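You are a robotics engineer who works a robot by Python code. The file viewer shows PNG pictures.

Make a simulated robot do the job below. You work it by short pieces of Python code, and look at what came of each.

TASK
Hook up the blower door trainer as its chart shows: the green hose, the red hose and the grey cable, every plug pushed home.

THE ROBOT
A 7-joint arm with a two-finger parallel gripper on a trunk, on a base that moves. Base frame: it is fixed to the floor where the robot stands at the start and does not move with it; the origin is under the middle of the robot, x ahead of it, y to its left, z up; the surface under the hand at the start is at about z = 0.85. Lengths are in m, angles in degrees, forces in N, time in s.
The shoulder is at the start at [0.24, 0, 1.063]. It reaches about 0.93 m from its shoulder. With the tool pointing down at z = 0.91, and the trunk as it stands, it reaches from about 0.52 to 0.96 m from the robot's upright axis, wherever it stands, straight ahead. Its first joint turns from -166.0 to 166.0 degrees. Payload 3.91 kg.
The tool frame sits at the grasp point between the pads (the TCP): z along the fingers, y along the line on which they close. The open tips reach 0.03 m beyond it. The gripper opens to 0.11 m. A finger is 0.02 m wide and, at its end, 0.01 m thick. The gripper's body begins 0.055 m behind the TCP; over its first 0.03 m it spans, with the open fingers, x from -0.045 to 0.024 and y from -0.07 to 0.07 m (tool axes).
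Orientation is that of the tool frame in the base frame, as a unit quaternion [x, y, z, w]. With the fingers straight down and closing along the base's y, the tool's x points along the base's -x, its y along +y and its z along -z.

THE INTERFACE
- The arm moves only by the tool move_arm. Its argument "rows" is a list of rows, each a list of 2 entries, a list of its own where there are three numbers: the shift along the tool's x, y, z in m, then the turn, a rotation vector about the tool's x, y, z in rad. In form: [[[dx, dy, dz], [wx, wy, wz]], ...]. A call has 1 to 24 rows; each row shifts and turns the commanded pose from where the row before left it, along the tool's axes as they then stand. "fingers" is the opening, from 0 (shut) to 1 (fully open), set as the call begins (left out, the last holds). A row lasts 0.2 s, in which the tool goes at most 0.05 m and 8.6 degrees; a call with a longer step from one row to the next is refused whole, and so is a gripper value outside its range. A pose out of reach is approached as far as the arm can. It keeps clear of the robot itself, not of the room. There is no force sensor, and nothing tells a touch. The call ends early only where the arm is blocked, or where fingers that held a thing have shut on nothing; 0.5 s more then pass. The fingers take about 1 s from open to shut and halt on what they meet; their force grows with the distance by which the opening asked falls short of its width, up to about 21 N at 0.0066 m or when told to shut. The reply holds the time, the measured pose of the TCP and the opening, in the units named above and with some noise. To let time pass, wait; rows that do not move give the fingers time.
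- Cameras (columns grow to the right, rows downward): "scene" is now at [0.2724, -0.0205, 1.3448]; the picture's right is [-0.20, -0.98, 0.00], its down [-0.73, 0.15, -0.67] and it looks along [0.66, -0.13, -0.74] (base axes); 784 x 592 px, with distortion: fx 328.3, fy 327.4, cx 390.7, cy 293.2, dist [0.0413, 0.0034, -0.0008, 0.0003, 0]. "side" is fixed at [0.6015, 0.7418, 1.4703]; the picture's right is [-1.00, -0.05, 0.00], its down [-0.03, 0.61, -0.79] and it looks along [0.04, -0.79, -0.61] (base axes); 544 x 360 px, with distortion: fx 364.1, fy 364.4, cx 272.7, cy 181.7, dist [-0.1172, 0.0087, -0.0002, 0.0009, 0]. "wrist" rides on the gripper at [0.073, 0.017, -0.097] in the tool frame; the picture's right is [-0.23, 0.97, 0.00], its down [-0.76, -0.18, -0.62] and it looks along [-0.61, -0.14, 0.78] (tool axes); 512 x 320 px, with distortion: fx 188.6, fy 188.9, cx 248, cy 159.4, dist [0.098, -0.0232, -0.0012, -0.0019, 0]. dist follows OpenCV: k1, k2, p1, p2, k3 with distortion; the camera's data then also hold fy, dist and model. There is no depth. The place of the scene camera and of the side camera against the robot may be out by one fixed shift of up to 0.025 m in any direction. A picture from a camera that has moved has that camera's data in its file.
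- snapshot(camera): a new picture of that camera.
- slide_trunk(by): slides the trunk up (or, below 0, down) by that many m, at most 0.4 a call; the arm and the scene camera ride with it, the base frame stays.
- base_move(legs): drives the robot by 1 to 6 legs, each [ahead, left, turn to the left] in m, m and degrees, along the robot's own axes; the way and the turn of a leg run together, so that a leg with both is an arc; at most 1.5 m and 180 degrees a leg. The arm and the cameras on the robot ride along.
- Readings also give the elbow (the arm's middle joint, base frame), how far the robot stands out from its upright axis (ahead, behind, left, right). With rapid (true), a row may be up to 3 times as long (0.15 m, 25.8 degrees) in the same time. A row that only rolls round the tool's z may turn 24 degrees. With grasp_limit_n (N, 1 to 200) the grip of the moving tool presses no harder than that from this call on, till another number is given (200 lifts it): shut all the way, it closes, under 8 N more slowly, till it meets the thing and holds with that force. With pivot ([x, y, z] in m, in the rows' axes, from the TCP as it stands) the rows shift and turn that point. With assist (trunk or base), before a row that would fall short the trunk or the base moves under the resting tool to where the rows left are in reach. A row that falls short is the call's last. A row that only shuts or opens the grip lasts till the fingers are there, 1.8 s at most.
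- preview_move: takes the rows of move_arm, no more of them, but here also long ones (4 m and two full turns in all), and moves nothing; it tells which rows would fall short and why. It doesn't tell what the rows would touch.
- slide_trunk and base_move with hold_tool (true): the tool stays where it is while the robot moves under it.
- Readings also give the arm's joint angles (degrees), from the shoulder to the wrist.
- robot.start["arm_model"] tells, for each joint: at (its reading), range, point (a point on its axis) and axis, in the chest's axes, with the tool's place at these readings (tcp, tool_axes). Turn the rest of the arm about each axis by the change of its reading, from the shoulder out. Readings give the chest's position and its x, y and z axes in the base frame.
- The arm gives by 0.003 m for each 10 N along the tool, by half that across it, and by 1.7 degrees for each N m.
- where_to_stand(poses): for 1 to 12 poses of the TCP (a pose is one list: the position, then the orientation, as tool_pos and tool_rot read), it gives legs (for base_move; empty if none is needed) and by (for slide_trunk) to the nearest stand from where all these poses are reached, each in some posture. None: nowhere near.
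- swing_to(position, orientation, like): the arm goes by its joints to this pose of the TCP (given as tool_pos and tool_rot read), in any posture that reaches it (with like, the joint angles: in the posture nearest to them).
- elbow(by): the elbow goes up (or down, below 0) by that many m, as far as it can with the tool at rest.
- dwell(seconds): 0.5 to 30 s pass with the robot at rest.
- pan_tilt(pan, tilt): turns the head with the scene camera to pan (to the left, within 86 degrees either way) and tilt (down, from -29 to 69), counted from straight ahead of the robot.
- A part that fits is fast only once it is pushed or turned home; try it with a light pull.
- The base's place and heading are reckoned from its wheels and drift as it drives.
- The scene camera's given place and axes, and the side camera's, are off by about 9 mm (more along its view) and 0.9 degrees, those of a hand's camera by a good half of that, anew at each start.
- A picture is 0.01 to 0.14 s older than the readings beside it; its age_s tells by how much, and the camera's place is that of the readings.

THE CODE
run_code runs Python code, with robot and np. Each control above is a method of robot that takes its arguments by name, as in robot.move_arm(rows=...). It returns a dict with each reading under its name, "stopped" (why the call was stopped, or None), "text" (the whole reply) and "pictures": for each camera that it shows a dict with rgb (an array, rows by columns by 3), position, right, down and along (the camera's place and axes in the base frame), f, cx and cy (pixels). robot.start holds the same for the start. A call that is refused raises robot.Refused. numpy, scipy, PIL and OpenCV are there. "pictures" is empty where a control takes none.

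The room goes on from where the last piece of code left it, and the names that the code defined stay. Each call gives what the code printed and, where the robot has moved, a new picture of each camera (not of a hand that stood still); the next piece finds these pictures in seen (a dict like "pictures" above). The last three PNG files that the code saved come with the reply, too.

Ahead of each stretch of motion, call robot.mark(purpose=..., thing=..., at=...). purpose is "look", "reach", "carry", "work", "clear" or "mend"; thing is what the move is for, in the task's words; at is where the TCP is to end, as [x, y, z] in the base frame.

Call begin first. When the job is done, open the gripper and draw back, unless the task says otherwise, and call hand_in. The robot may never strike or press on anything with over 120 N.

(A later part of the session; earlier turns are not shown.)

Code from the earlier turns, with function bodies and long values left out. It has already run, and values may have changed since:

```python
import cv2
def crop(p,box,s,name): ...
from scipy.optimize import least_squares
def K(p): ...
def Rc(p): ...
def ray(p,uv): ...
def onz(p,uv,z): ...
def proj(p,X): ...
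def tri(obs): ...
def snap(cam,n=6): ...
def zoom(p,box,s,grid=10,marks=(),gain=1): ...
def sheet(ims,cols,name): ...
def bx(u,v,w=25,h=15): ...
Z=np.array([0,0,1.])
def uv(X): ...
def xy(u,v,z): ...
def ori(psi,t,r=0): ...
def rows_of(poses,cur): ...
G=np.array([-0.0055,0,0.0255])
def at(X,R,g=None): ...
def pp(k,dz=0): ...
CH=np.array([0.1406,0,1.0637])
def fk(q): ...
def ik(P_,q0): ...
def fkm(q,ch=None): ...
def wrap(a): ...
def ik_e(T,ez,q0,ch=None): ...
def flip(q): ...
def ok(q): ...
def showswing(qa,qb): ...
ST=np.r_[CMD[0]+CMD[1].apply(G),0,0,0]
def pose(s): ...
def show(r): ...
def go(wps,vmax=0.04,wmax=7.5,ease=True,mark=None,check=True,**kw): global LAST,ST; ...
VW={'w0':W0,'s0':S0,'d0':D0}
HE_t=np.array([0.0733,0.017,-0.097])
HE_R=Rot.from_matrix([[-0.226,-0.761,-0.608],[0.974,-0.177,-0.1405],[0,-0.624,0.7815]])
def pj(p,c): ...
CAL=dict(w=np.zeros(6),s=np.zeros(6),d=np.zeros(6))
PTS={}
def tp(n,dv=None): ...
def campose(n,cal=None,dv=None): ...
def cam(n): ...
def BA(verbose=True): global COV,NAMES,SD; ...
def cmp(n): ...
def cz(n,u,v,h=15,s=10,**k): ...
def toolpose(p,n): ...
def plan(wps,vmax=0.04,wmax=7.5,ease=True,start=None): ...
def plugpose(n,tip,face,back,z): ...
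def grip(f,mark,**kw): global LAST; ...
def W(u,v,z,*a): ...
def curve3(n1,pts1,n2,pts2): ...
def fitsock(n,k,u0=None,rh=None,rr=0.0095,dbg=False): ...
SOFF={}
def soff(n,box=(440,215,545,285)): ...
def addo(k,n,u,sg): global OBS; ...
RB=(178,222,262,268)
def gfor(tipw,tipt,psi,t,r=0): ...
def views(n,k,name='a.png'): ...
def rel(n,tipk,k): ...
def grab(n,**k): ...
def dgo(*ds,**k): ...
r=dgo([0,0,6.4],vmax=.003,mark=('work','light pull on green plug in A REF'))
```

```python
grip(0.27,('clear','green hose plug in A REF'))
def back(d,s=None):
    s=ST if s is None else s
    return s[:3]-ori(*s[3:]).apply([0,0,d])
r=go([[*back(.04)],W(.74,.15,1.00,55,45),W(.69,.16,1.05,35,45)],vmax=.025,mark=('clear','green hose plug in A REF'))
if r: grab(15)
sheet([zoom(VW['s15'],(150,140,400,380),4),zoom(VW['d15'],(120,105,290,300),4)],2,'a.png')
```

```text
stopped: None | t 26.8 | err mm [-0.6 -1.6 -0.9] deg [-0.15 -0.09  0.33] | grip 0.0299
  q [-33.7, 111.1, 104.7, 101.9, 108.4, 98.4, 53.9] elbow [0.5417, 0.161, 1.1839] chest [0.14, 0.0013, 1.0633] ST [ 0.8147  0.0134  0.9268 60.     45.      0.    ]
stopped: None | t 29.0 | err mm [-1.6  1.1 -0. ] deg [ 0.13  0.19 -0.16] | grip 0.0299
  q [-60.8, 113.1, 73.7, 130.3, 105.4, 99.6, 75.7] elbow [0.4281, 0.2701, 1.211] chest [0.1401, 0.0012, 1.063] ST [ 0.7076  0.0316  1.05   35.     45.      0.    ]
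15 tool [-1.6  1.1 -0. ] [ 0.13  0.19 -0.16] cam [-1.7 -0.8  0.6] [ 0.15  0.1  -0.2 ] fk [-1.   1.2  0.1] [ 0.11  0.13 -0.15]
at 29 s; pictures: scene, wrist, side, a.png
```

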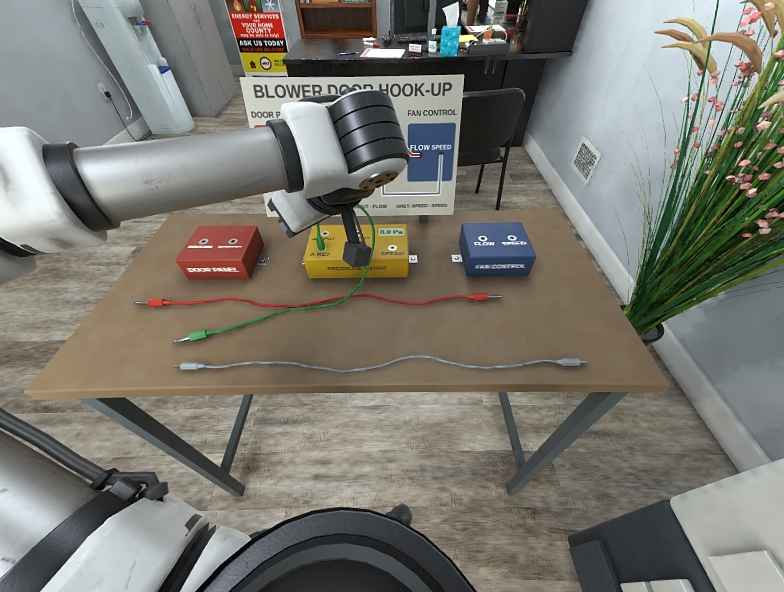

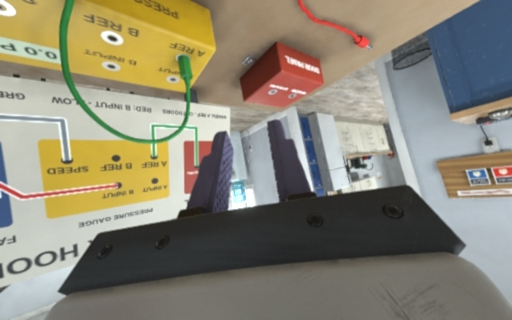

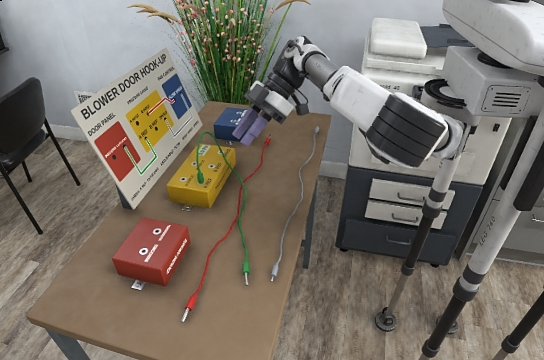

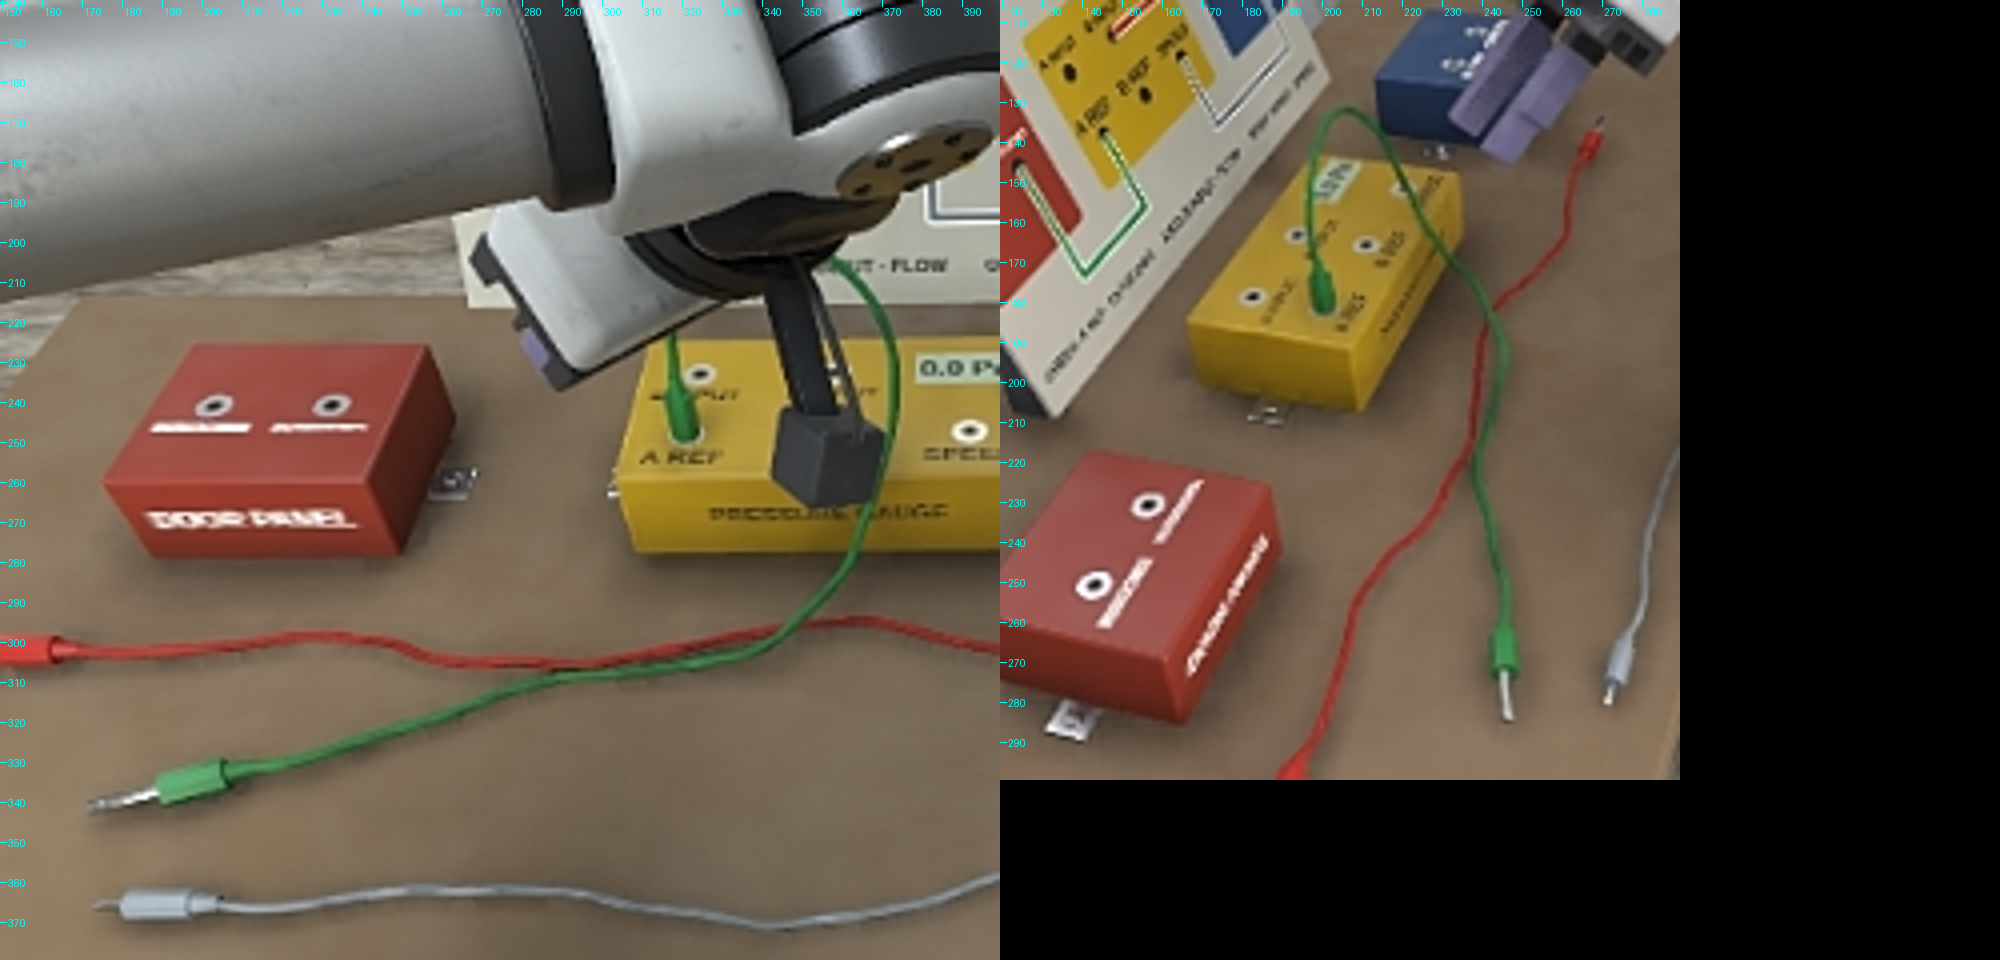

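```python
soff('s15',RB)
def tri2(n,us,ud): return tri([(cam('s%d'%n),np.array(us)-SOFF.get('s%d'%n,0)),(cam('d%d'%n),np.array(ud))])
def campose(n,cal=None,dv=None):
    c=(CAL if cal is None else cal)[n[0]]
    if n[0]=='w':
        t,R=tp(n,dv);return t+R@(HE_t+c[:3]),R@cv2.Rodrigues(c[3:])[0]@HE_R.as_matrix()
    p=VW[n[0]+'0'];o=p['position']+c[:3]
    if n[0]=='s' and 'chest' in VW[n] and abs(VW[n]['chest'][2]-CH[2])>.004: o=o+Z*(VW[n]['chest'][2]-CH[2])
    return o,cv2.Rodrigues(c[3:])[0]@Rc(p)
print(tri2(15,(171.3,340.8),(246.8,284.2)),tri2(15,(206.5,333),(245.2,262)))
a,d,psi=plugpose('s15',(171.3,340.8),(189.7,337),(206.5,333),.858)
a,d,psi=plugpose('d15',(246.8,284.2),(245.7,272.3),(245.2,262),.858)
X=a+.019*d
qa=np.array(LAST['joint angles'])
for h,t_,ez in [(.13,-35,1.22),(.15,-25,1.2)]:
    s=np.r_[X+h*Z,psi,t_,0];qb,c_=ik_e(pose(s),ez,[-60,110,90,120,-70,-100,50]);print(qb,c_,ok(qb));showswing(qa,qb)
for h in (0,.04,.08):
  for ez in (1.1,1.15,1.2): print(h,ez,ik_e(pose(np.r_[X+h*Z,psi,-45,0]),ez,qb)[0].round())
```

```text
s15 off [-0.0693  0.0149] 0.999
(array([0.6703, 0.2865, 0.858 ]), [array([-0.3,  0.6]), array([-0.4, -0.3])]) (array([0.6777, 0.2303, 0.8581]), [array([ 0.2, -0.5]), array([0.4, 0.3])])
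tip [0.6716 0.2864 0.858 ] face [0.6735 0.2575 0.858 ] back [0.6766 0.2306 0.858 ] psi -84.80867933182802 pin 0.029 body 0.027
tip [0.6693 0.2873 0.858 ] face [0.6746 0.2571 0.858 ] back [0.6786 0.2294 0.858 ] psi -80.88408589080396 pin 0.0307 body 0.028
[ -69.634   115.886    91.5884  106.9706  -89.2263 -105.7414   47.4239] True 8.113970453291358
[0.6891 0.019  1.065 ] [ 0.58  0.41 -0.71] 0.0
[ 0.6647 -0.0667  1.0169] [ 0.36 -0.09 -0.93] 0.101
[ 0.6511 -0.1512  1.0432] [ 0.19 -0.59 -0.79] 0.176
[ 0.6902 -0.1895  1.1186] [ 0.29 -0.87 -0.4 ] 0.215
[ 0.7754 -0.1497  1.1834] [ 0.62 -0.78 -0.07] 0.223
[ 0.8544 -0.0396  1.1876] [ 0.93 -0.35 -0.03] 0.214
[0.8691 0.0932 1.1279] [ 0.94  0.17 -0.3 ] 0.199
[0.7996 0.1914 1.0495] [ 0.54  0.52 -0.66] 0.121
[0.6793 0.2284 1.012 ] [-0.09  0.57 -0.82] 0.0
[ -73.3546  111.6017   83.4131  103.7582  -93.028  -106.9497   52.1264] True 8.050315798239382
[0.6891 0.019  1.065 ] [ 0.58  0.41 -0.71] 0.0
[ 0.6663 -0.067   1.0233] [ 0.36 -0.11 -0.93] 0.098
[ 0.6559 -0.1504  1.0606] [ 0.21 -0.62 -0.76] 0.173
[ 0.6975 -0.1811  1.1492] [ 0.33 -0.89 -0.33] 0.217
[ 0.7821 -0.1283  1.2235] [ 0.66 -0.75  0.02] 0.236
[ 0.8573 -0.0081  1.2292] [ 0.95 -0.3   0.05] 0.237
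[0.8678 0.1232 1.1634] [ 0.94  0.19 -0.27] 0.215
[0.7972 0.2089 1.0764] [ 0.55  0.46 -0.7 ] 0.123
[0.6786 0.2326 1.0334] [-0.07  0.42 -0.91] 0.0
0 1.1 [ -64.   97.  101.  110.  -66. -114.   39.]
0 1.15 [ -62.  106.  107.  110.  -73. -106.   35.]
0 1.2 [-58. 115. 116. 110. -81. -96.  33.]
0.04 1.1 [ -65.   96.   94.  110.  -66. -120.   42.]
0.04 1.15 [ -64.  105.  100.  110.  -73. -111.   39.]
0.04 1.2 [ -61.  114.  108.  110.  -81. -102.   37.]
0.08 1.1 [ -65.   96.   88.  110.  -65. -125.   46.]
0.08 1.15 [ -65.  104.   94.  110.  -73. -117.   42.]
0.08 1.2 [ -64.  113.  101.  110.  -81. -108.   40.]
at 29 s; pictures: none, as the robot has not moved
```

```python
psi=-82.8;X=np.array([0.6765,0.2385,0.858])
robot.mark(purpose='reach',thing='second green hose plug',at=(pose(ST)[0]+.08*Z).tolist())
LAST=robot.slide_trunk(by=0.08);ST[2]+=.08;show(LAST)
ch=np.array(LAST['chest position'])
s=np.r_[X+.12*Z,psi,-40,0];qb,c_=ik_e(pose(s),1.27,[-60,110,90,120,-70,-100,50],ch);print(qb,c_,ok(qb))
def swing(s,like,mark):
    global LAST,ST
    T=pose(s);robot.mark(purpose=mark[0],thing=mark[1],at=T[0].tolist())
    try: LAST=robot.swing_to(position=T[0].tolist(),orientation=T[1].as_quat().tolist(),like=list(map(float,like)))
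    except robot.Refused as e: print('refused',e);return None
    ST=np.array(s,float);show(LAST);return LAST
r=swing(s,qb,('reach','second green hose plug'))
if r: grab(16)
```

```text
stopped: None | t 30.6 | err mm [ 0.3  0.4 -1.4] deg [0.06 0.12 0.07] | grip 0.0299
  q [-60.7, 113.1, 73.7, 130.2, 105.4, 99.7, 75.5] elbow [0.4288, 0.2699, 1.2919] chest [0.1403, -0.0001, 1.1419] ST [ 0.7076  0.0316  1.13   35.     45.      0.    ]
[ -65.3503  112.1411  103.4501  111.2749  -80.6347 -100.8219   40.3259] True 11.858929058183264
stopped: None | t 35.9 | err mm [-0.8 -0.1  0.4] deg [-0.15 -0.05 -0.22] | grip 0.0299
  q [-65.6, 111.7, 103.0, 111.5, -80.2, -101.2, 40.5] elbow [0.4103, 0.2914, 1.266] chest [0.1402, -0.0001, 1.142] ST [  0.6765   0.2385   0.978  -82.8    -40.       0.    ]
16 tool [-0.8 -0.1  0.4] [-0.15 -0.05 -0.22] cam [-2.  -0.5  1. ] [-0.11  0.13 -0.33] fk [-0.5 -0.2  0.2] [-0.03 -0.03 -0.24]
at 36 s; pictures: scene, wrist, side
```

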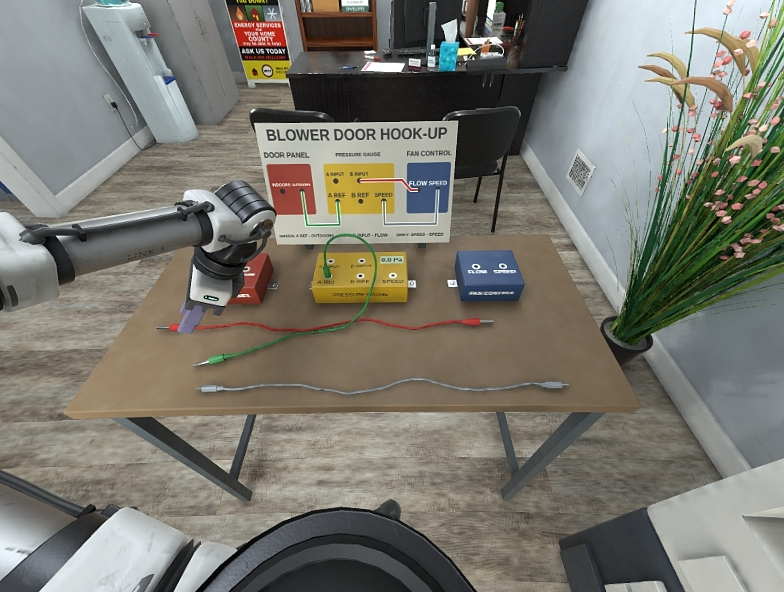

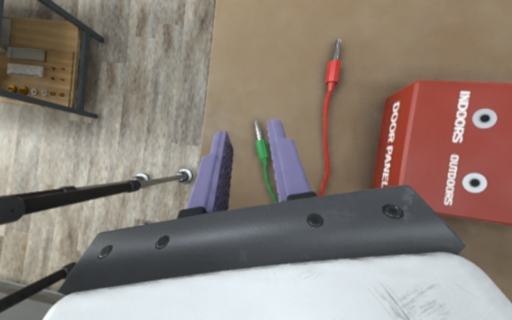

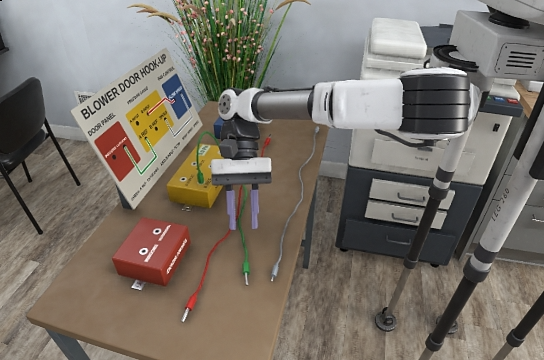

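```python
for k,n in [('OUT','w16'),('IND','w16'),('BREF','w15'),('BIN','w15'),('OUT','w15'),('IND','w15')]: addo(k,n,fitsock(n,k,dbg=True),.25)
BA(False)
for k in ['FLOW','FSP','GSP','BIN','BREF']: print(k,fitsock('s16',k)-proj(cam('s16'),PTS[k]))
sheet([zoom(VW['w16'],(230,110,290,180),12),zoom(VW['w16'],(305,30,365,100),12)],2,'a.png')
```

```text
w16 OUT [474.19 182.41] d mm [-0.52 -2.47  3.92  9.32 -0.74] rms 5.5
w16 IND [484.18 118.04] d mm [-0.47 -2.24  3.76  9.24 -0.75] rms 5.9
w15 BREF [111.98  37.9 ] d mm [-0.44 -0.4   3.93  9.2   0.86] rms 8.3
w15 BIN [110.93  66.03] d mm [-0.58 -0.42  3.8   9.19  0.76] rms 5.6
w15 OUT [272.35  91.55] d mm [-0.03 -1.27  4.04  9.47  0.65] rms 4.8
w15 IND [291.8   95.43] d mm [-0.44 -1.64  3.52  9.07  0.77] rms 6.3
rms 0.44 big []
{'zs': (np.float64(0.9064), np.float64(0.4)), 'zp': (np.float64(0.8584), np.float64(0.7)), 'zy': (np.float64(0.8567), np.float64(0.7)), 'fw': (np.float64(0.0096), np.float64(0.2)), 'fz': (np.float64(0.0293), np.float64(0.4)), 'fg': (np.float64(0.0007), np.float64(0.2))}
FLOW [-0.1109  0.2194]
FSP [-0.1924  0.1758]
GSP [0.0073 0.127 ]
BIN [0.0398 0.1909]
BREF [0.0385 0.1825]
at 36 s; pictures: a.png
```

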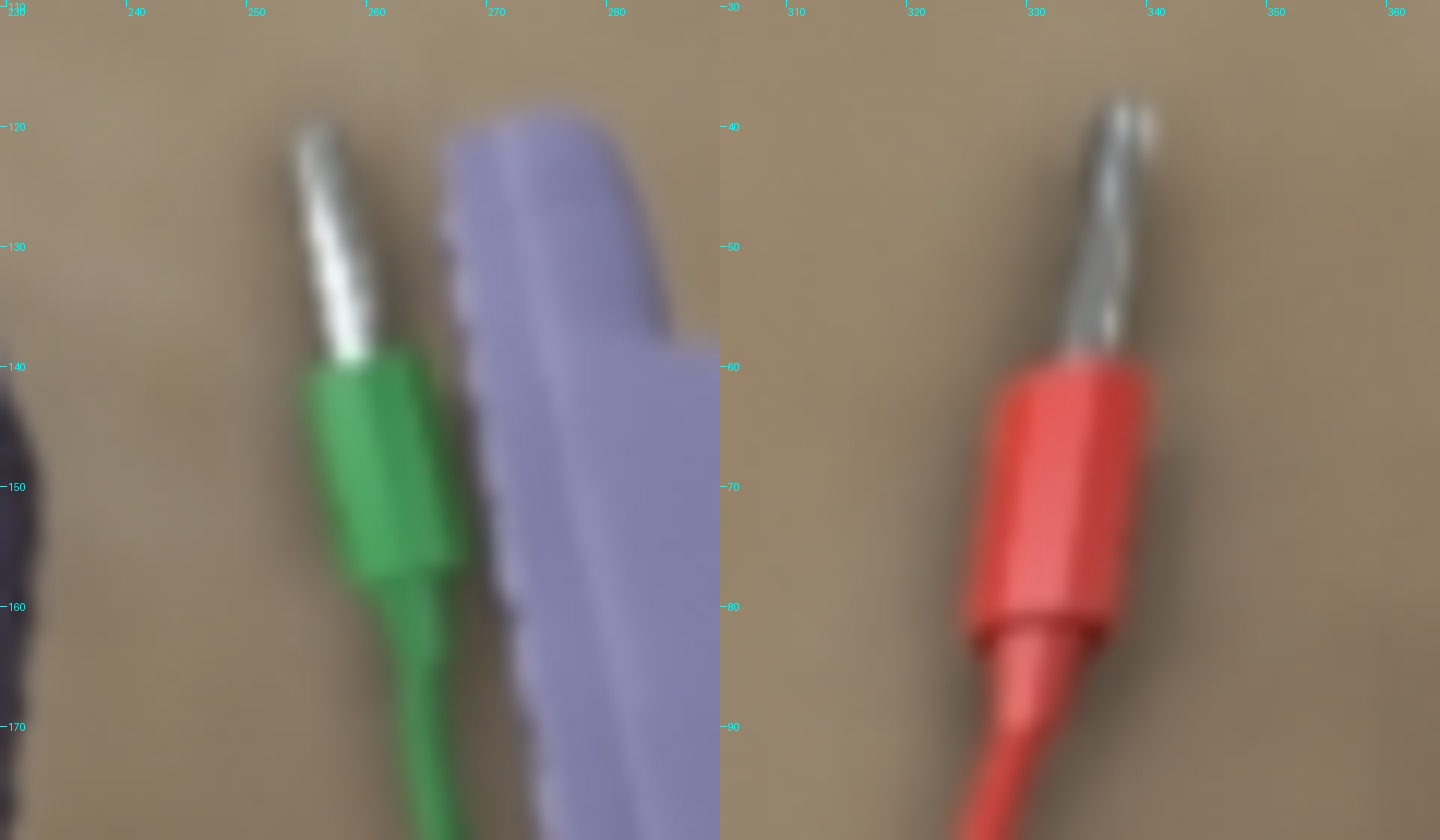

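```python
addo('rL_tip','w16',(338.3,37.7),.5);addo('rL_face','w16',(334.5,60.8),.6)
a,d,psi=plugpose('w16',(255.8,119.6),(259.5,139.3),(263.3,157.5),.858)
X=a+0.019*d
r=go([[X[0],X[1],0.89,psi,-45],[X[0],X[1],.8575,psi,-45]],vmax=.022,mark=('reach','second green hose plug'))
if r: grab(17)
def gripcheck(n,name='a.png',L=.048):
    t,R=tp('w%d'%n);a=np.array([.7071,0,.7071]);pts=[t+R@(G+a*x) for x in (L,.019,0)]
    u=proj(cam('s%d'%n),pts[2]);v=proj(cam('d%d'%n),pts[2])
    sheet([zoom(VW['w%d'%n],(205,75,295,175),7,marks=proj(cam('w%d'%n),np.array(pts))),cz('s%d'%n,*u,30,10),cz('d%d'%n,*v,30,10)],3,name)
gripcheck(17)
```

```text
tip [0.6695 0.2846 0.858 ] face [0.673  0.2563 0.858 ] back [0.6768 0.2301 0.858 ] psi -82.39162236812989 pin 0.0286 body 0.0265
stopped: None | t 37.7 | err mm [-0.1  0.1 -1.5] deg [ 0.09  0.14 -0.09] | grip 0.0299
  q [-58.1, 101.2, 116.9, 108.3, -68.3, -99.3, 31.2] elbow [0.4519, 0.287, 1.1958] chest [0.1401, -0.0004, 1.1414] ST [  0.6756   0.2375   0.8575 -82.3916 -45.       0.    ]
17 tool [-0.1  0.1 -1.5] [ 0.09  0.14 -0.09] cam [ 0.4 -0.1  0.1] [ 0.07  0.16 -0.01] fk [ 0.6 -0.6 -0.9] [-0.06  0.04 -0.03]
at 38 s; pictures: scene, wrist, side, a.png
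```

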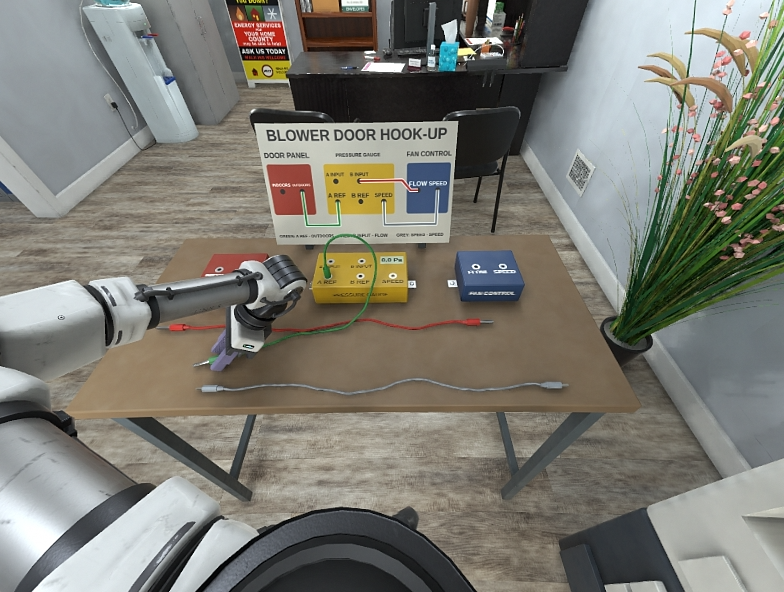

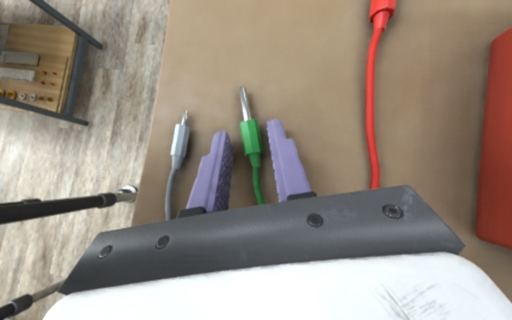

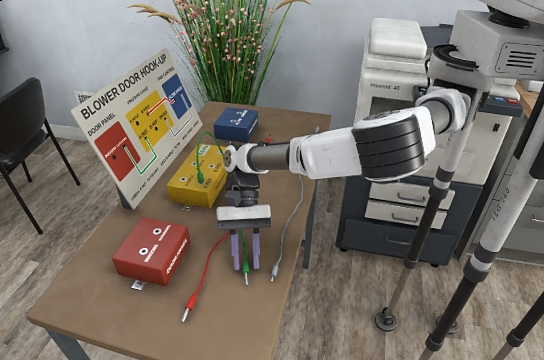

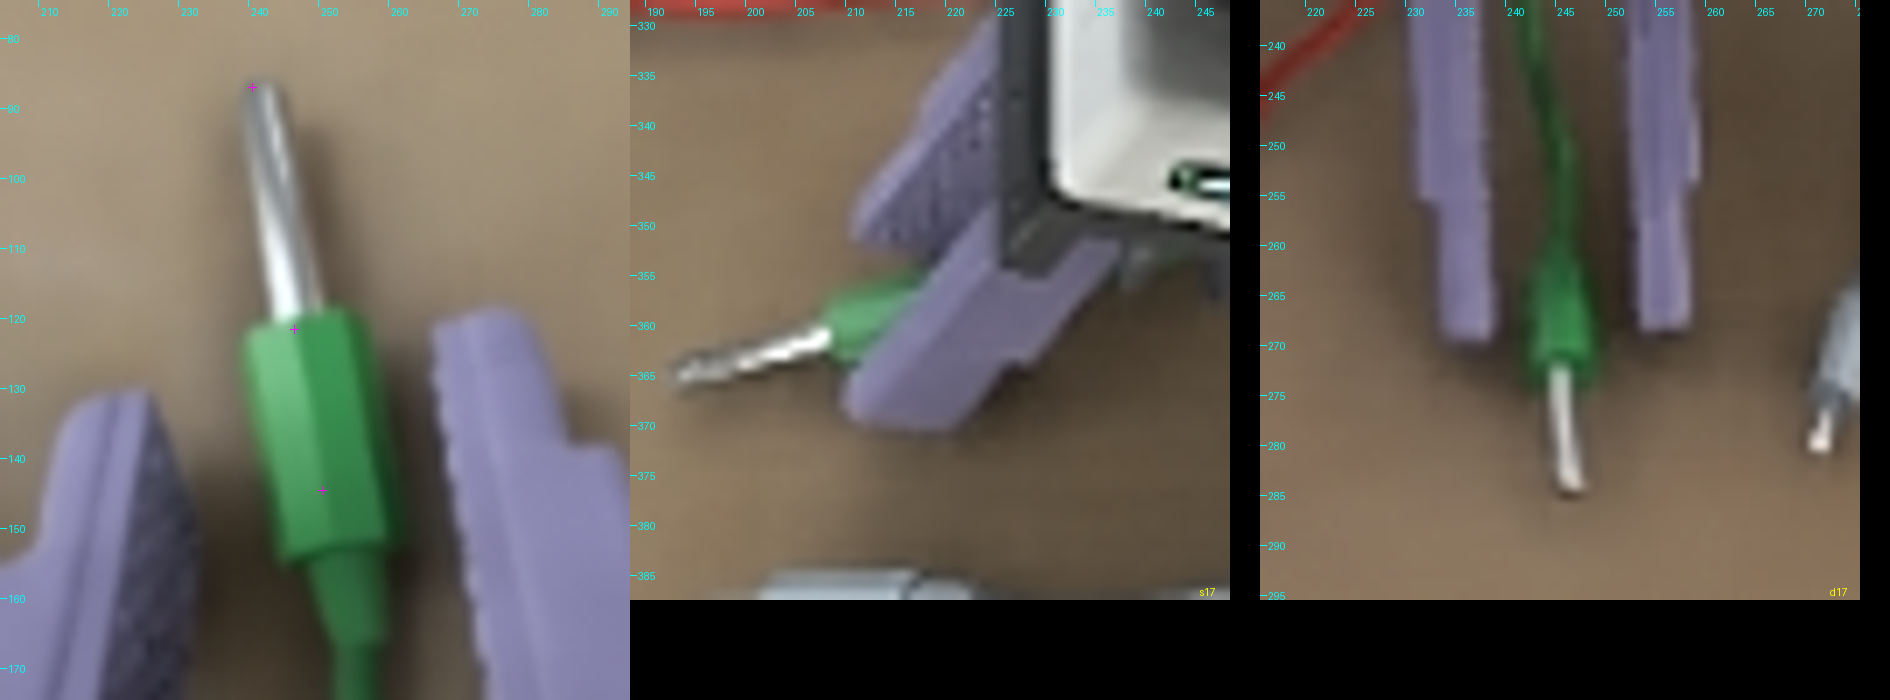

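```python
grip(0,('reach','second green hose plug'));grab(18,cams=('wrist',))
assert LAST['grip_width']>.010
print(uv(ST[:3]))
r=go([W(.63,.362,.91,ST[3],-40),W(.70,.40,1.03,-65,5),W(.80,.40,1.04,-45,42)],vmax=.035,mark=('carry','second green hose plug to OUTDOORS'))
if r:
    grab(19)
    sheet([zoom(VW['s19'],(150,160,400,380),4),zoom(VW['d19'],(100,105,290,320),4),zoom(VW['w18'],(205,75,295,175),7),zoom(VW['w19'],(205,75,295,175),7)],2,'a.png')
```

```text
stopped: None | t 38.5 | err mm [-0.2  0.1 -1.5] deg [ 0.09  0.14 -0.09] | grip 0.0128
  q [-58.2, 101.2, 116.9, 108.4, -68.3, -99.3, 31.2] elbow [0.456, 0.2866, 1.196] chest [0.1402, -0.0004, 1.1414] ST [  0.6756   0.2375   0.8575 -82.3916 -45.       0.    ]
18 tool [-0.2  0.1 -1.5] [ 0.09  0.14 -0.09] cam [0.3 0.  0.2] [ 0.05  0.15 -0.01] fk [ 0.  -0.4 -1. ] [-0.09  0.07 -0.02]
[0.621  0.3566 0.8575]
stopped: None | t 42.0 | err mm [-0.8 -0.3  1.4] deg [0.02 0.03 0.05] | grip 0.0128
  q [-69.9, 86.9, 75.3, 71.6, -111.8, -72.7, 45.8] elbow [0.3922, 0.3261, 1.132] chest [0.1401, -0.0004, 1.1418] ST [  0.8595   0.2475   1.04   -45.      42.       0.    ]
19 tool [-0.8 -0.3  1.4] [0.02 0.03 0.05] cam [ 0.4 -2.3  2.2] [-0.11  0.11  0.06] fk [ 0.2 -1.6 -0.6] [-0.06  0.06 -0.06]
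at 42 s; pictures: scene, wrist, side, a.png
```

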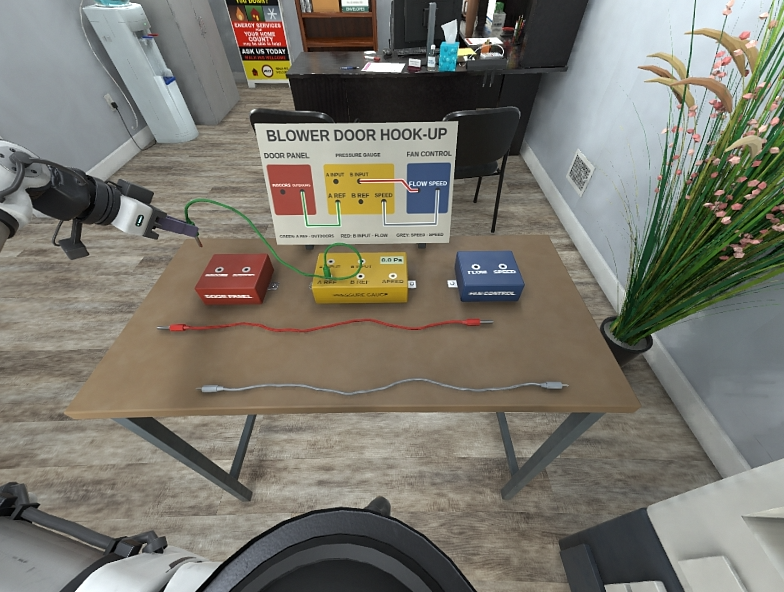

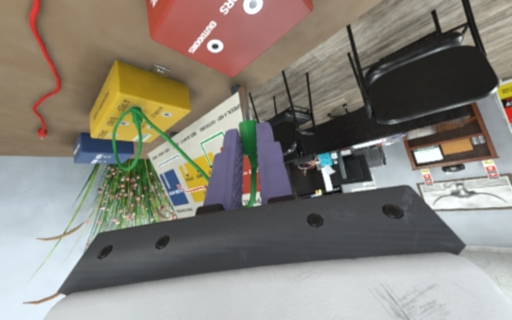

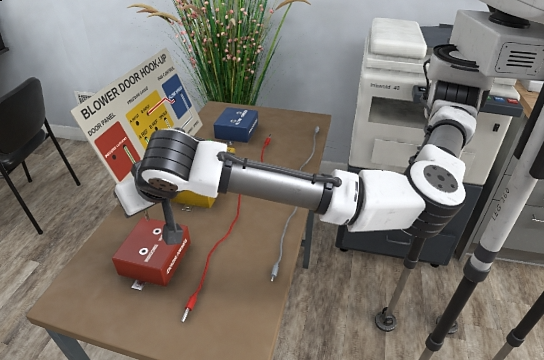

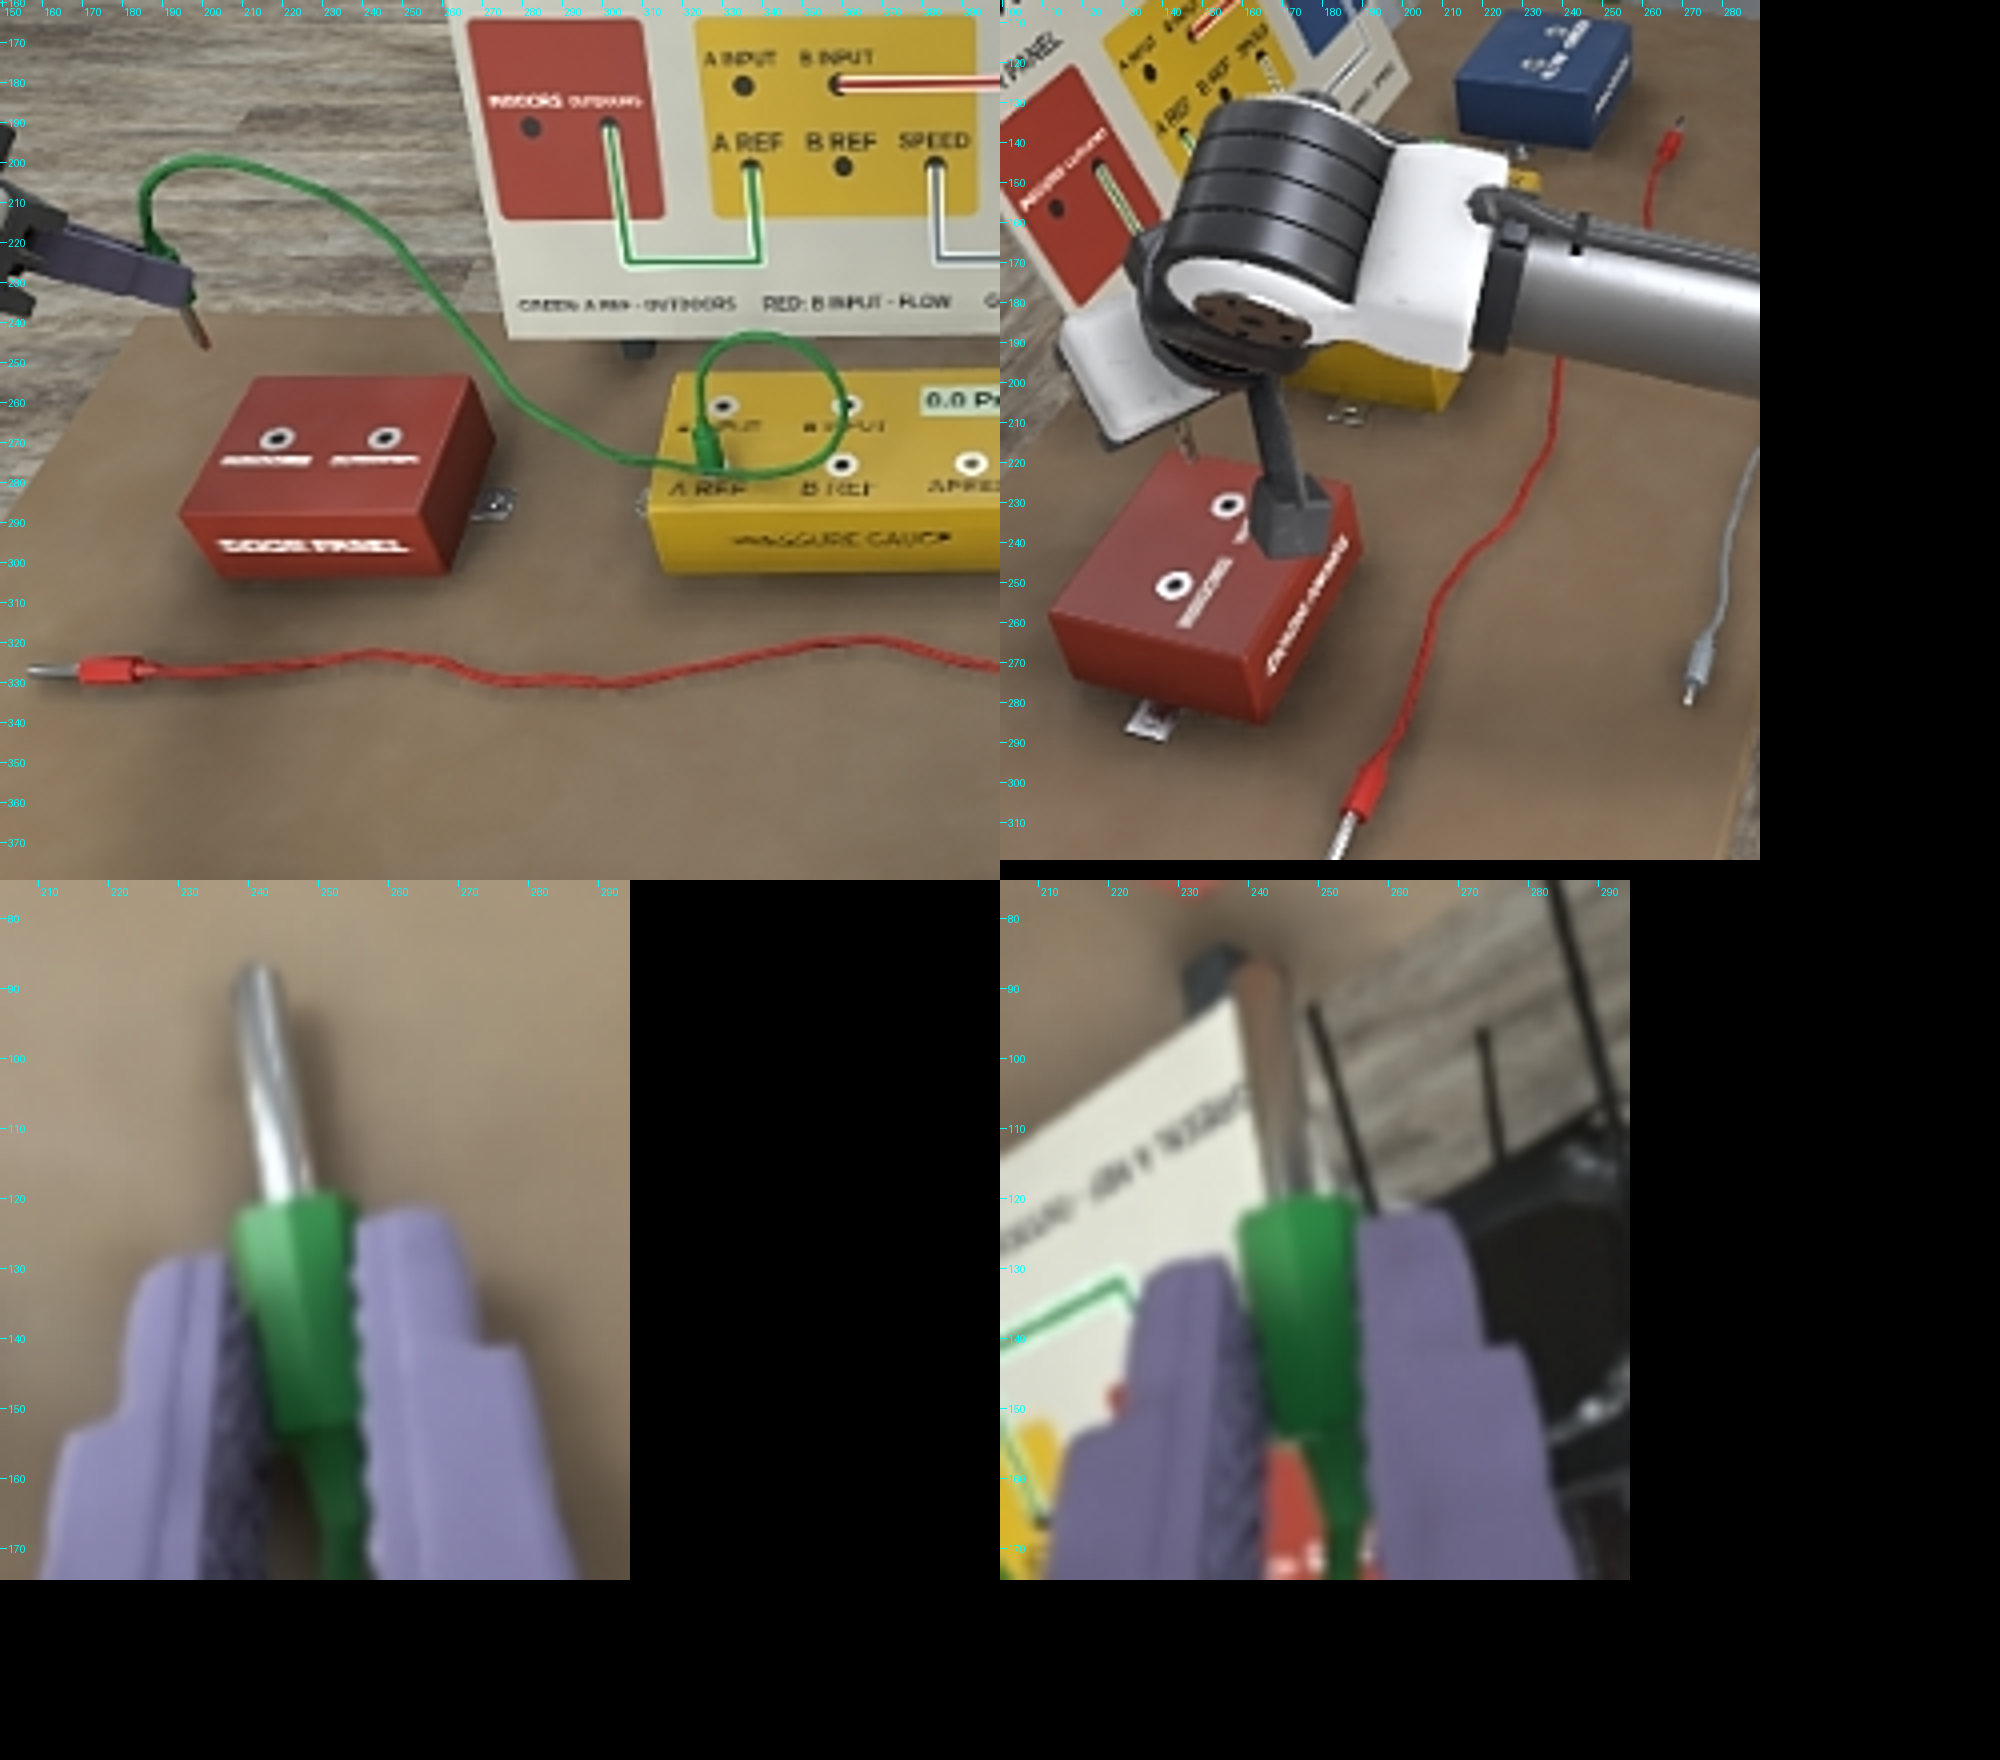

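```python
for k,n in [('OUT','w19'),('IND','w19')]: addo(k,n,fitsock(n,k,dbg=True),.25)
def soff2(n,ks):
    d=np.array([fitsock(n,k)-proj(cam(n),PTS[k]) for k in ks]);SOFF[n]=d.mean(0);print(n,'off',d.round(2).tolist())
soff2('s19',['OUT','IND'])
addo('@tip2','w19',(240.7,86.0),.3);addo('@tip2','s19',(201.2,246.6),.4);addo('@tip2','d19',(147.2,219.5),.5)
addo('gL_tip2','w16',(255.8,119.6),.5);addo('gL_tip2','w17',(241.2,85.9),.5)
BA(False);print(PTS['@tip2'],PTS['@tip1'],PTS['OUT'])
X=gfor(PTS['OUT']+0.009*Z,PTS['@tip2'],-45,45)+[0,.001,0]
r=go([[X[0]-.002,X[1]+.006,X[2]+.025,-45,45],[*X,-45,45]],vmax=.022,mark=('carry','second green hose plug to OUTDOORS'))
if r: grab(20);views(20,'OUT');rel(20,'@tip2','OUT')
```

```text
w19 OUT [214.77  45.89] d mm [-0.16 -0.87  3.73  9.42  0.6 ] rms 5.8
w19 IND [252.58   3.99] d mm [-0.1  -1.05  3.68  9.37  0.41] rms 5.5
s19 off [[0.29, 0.6], [0.37, 0.59]]
rms 0.45 big [('@tip1', 's7', array([0.9, 0.3]))]
{'zs': (np.float64(0.9067), np.float64(0.3)), 'zp': (np.float64(0.8588), np.float64(0.6)), 'zy': (np.float64(0.8569), np.float64(0.6)), 'fw': (np.float64(0.0096), np.float64(0.2)), 'fz': (np.float64(0.0291), np.float64(0.4)), 'fg': (np.float64(0.0007), np.float64(0.2))}
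[0.0286 0.0003 0.0608] [ 0.029  -0.0002  0.0593] [0.8741 0.1922 0.9067]
stopped: None | t 43.6 | err mm [ 1.3 -1.2  0.9] deg [-0.01  0.2   0.02] | grip 0.0128
  q [-69.4, 79.4, 79.5, 78.3, -106.6, -63.1, 43.0] elbow [0.3973, 0.3176, 1.0824] chest [0.1402, -0.0004, 1.1416] ST [  0.8733   0.1937   0.9648 -45.      45.       0.    ]
20 tool [ 1.3 -1.2  0.9] [-0.01  0.2   0.02] cam [ 1.1 -1.7  2.3] [0.07 0.15 0.07] fk [ 0.9 -1.8 -0.4] [-0.06  0.19  0.04]
tip-socket mm [ 0.94 -0.53  9.82] tip [0.0286 0.0003 0.0608]
at 44 s; pictures: scene, wrist, side, a.png
```

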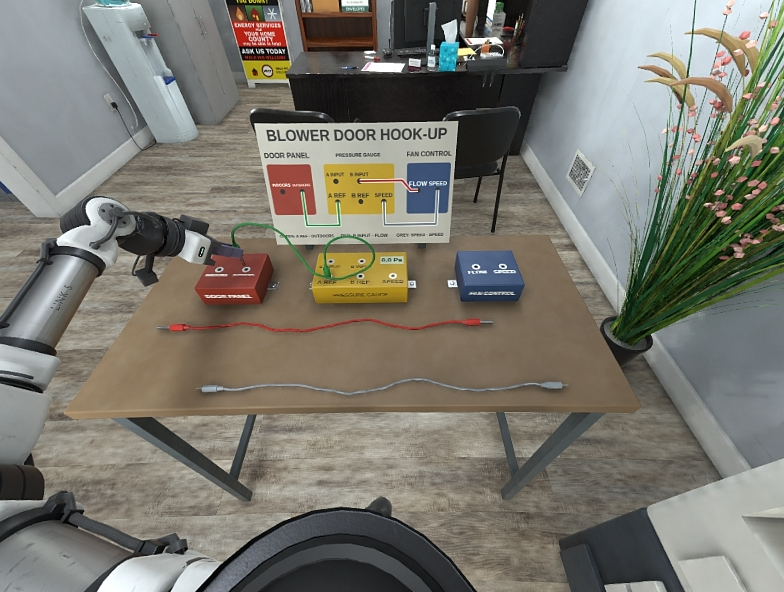

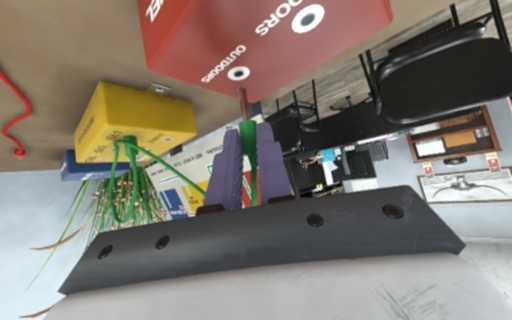

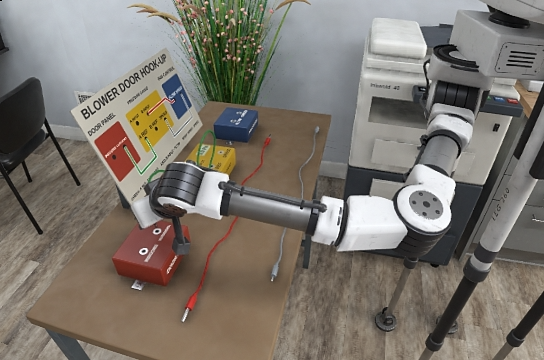

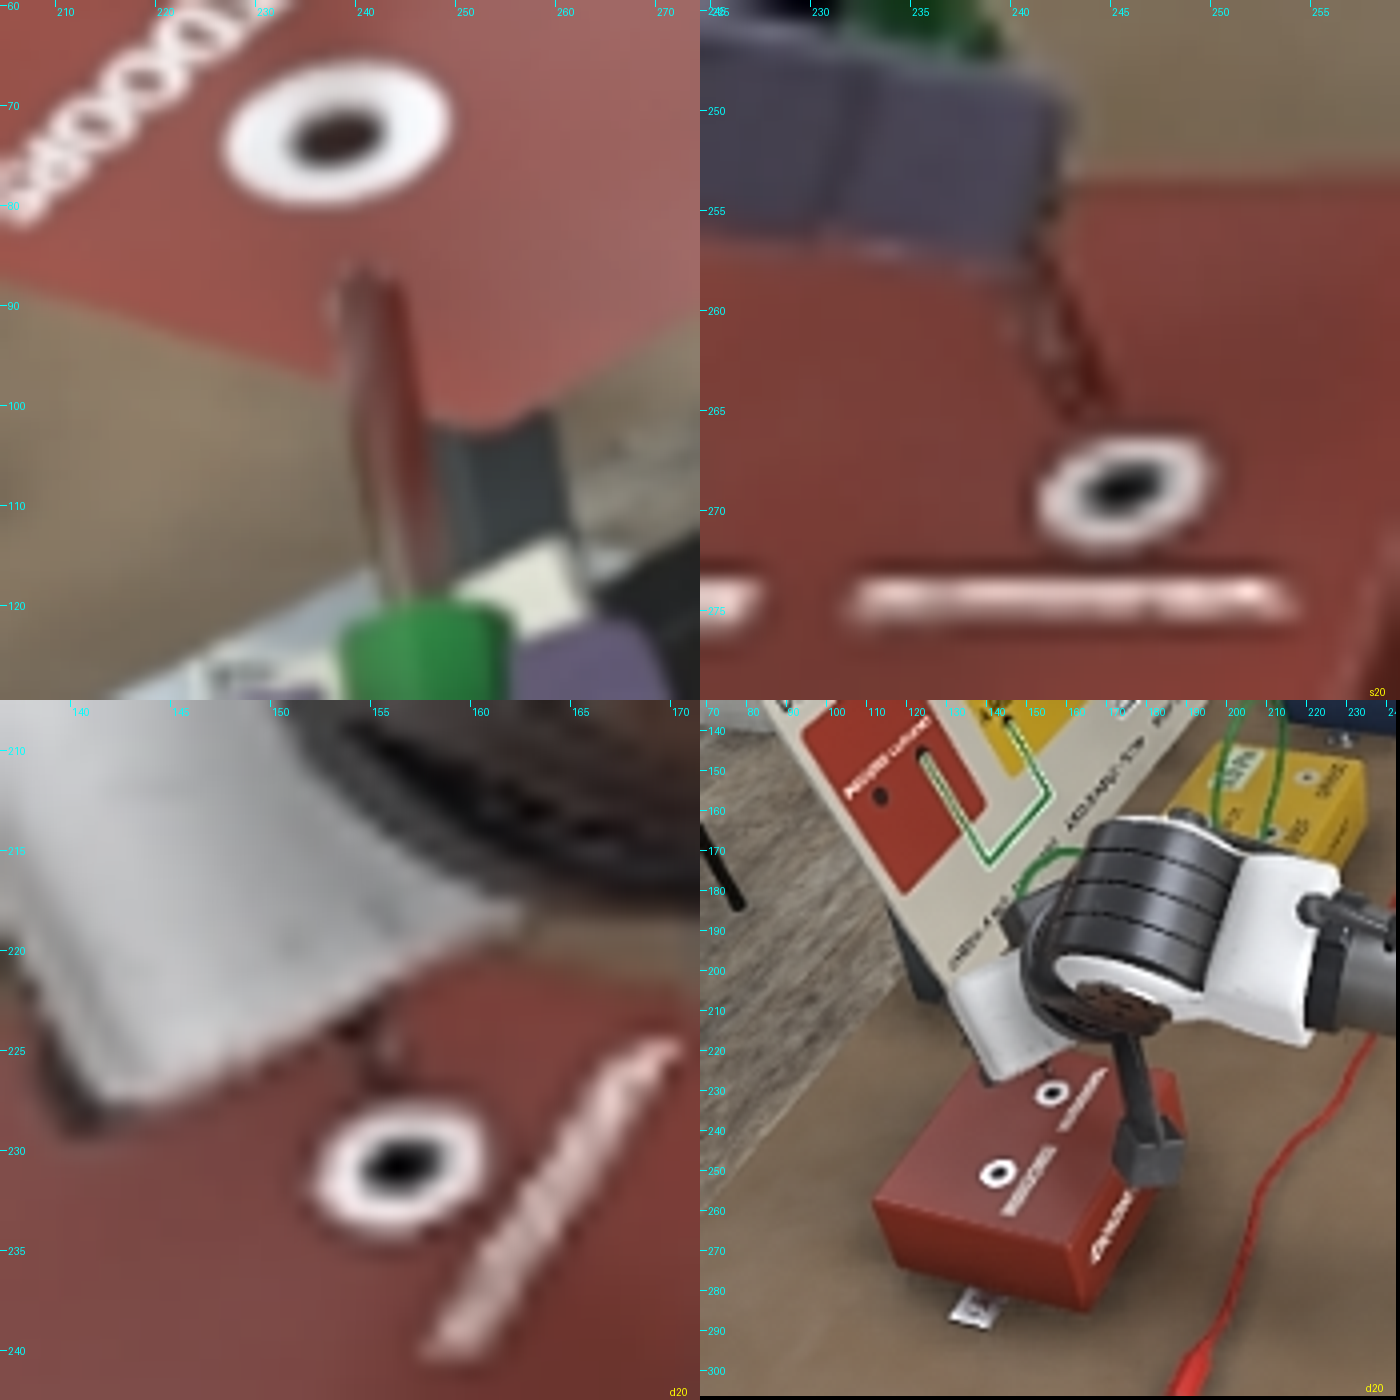

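```python
for k,n in [('OUT','w20'),('IND','w20')]: addo(k,n,fitsock(n,k,dbg=True),.2)
soff2('s20',['OUT','IND'])
addo('@tip2','w20',(240.7,85.8),.3);addo('@tip2','s20',(244.1,265.3),.4);addo('@tip2','d20',(155.4,227.3),.5)
BA(False);rel(20,'@tip2','OUT')
t,R=tp('w17');print('from grasp',R.T@(PTS['gL_tip2']-t))
def local(n,k,obs):
    # obs: cam letter -> (tip px, socket px, sigma across, sigma along)
    def f(d):
        r=[]
        for c,(ut,us,sa,sl) in obs.items():
            C=cam(c+str(n));p0=proj(C,PTS[k]);e=proj(C,PTS[k]+d/1000)-p0-(np.array(ut)-np.array(us))
            a=proj(C,PTS[k]+.01*Z)-p0;a/=np.linalg.norm(a);r+=[(e[0]*a[1]-e[1]*a[0])/sa,e@a/sl]
        return r
    s=least_squares(f,[0,0,10.]);print('local',s.x.round(2),'sd',np.sqrt(np.diag(np.linalg.inv(s.jac.T@s.jac))).round(2),'res',s.fun.round(1));return s.x
local(20,'OUT',dict(w=((240.7,85.8),fitsock('w20','OUT'),.3,.4),s=((244.1,265.3),fitsock('s20','OUT'),.25,.6),d=((155.4,227.3),fitsock('d20','OUT'),.3,.6)))
def diffz(a,b,k,h=17.5):
    p=dict(VW[a]);p['rgb']=128+(VW[a]['rgb']-VW[b]['rgb']*VW[a]['rgb'].mean()/VW[b]['rgb'].mean())*2.5;VW['tmp']=p;u=proj(cam(a),PTS[k]+.015*Z)
    off=fitsock(a,k)-proj(cam(a),PTS[k])
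    return cz('tmp',*u,h,20,marks=proj(cam(a),PTS[k]+np.outer([0,.01,.02,.03],Z))+off)
sheet([diffz('s20','s19','OUT'),diffz('d20','d0','OUT')],2,'a.png')
```

```text
w20 OUT [238.33  73.33] d mm [-0.35  0.79  3.93  9.23  0.82] rms 8.1
w20 IND [307.1   19.44] d mm [-0.44  0.44  3.92  9.21  0.54] rms 5.9
s20 off [[0.28, 0.59], [0.36, 0.55]]
rms 0.45 big [('@tip1', 's7', array([0.9, 0.3]))]
{'zs': (np.float64(0.9066), np.float64(0.3)), 'zp': (np.float64(0.8586), np.float64(0.6)), 'zy': (np.float64(0.8568), np.float64(0.6)), 'fw': (np.float64(0.0096), np.float64(0.2)), 'fz': (np.float64(0.0291), np.float64(0.4)), 'fg': (np.float64(0.0007), np.float64(0.2))}
tip-socket mm [ 0.63 -0.41 10.31] tip [0.0288 0.0003 0.0604]
from grasp [0.0295 0.0008 0.0579]
local [ 0.32 -0.05 10.49] sd [0.39 0.43 0.43] res [ 0.2  0.1 -0.  -0.2 -0.4 -0.1]
at 44 s; pictures: a.png
```

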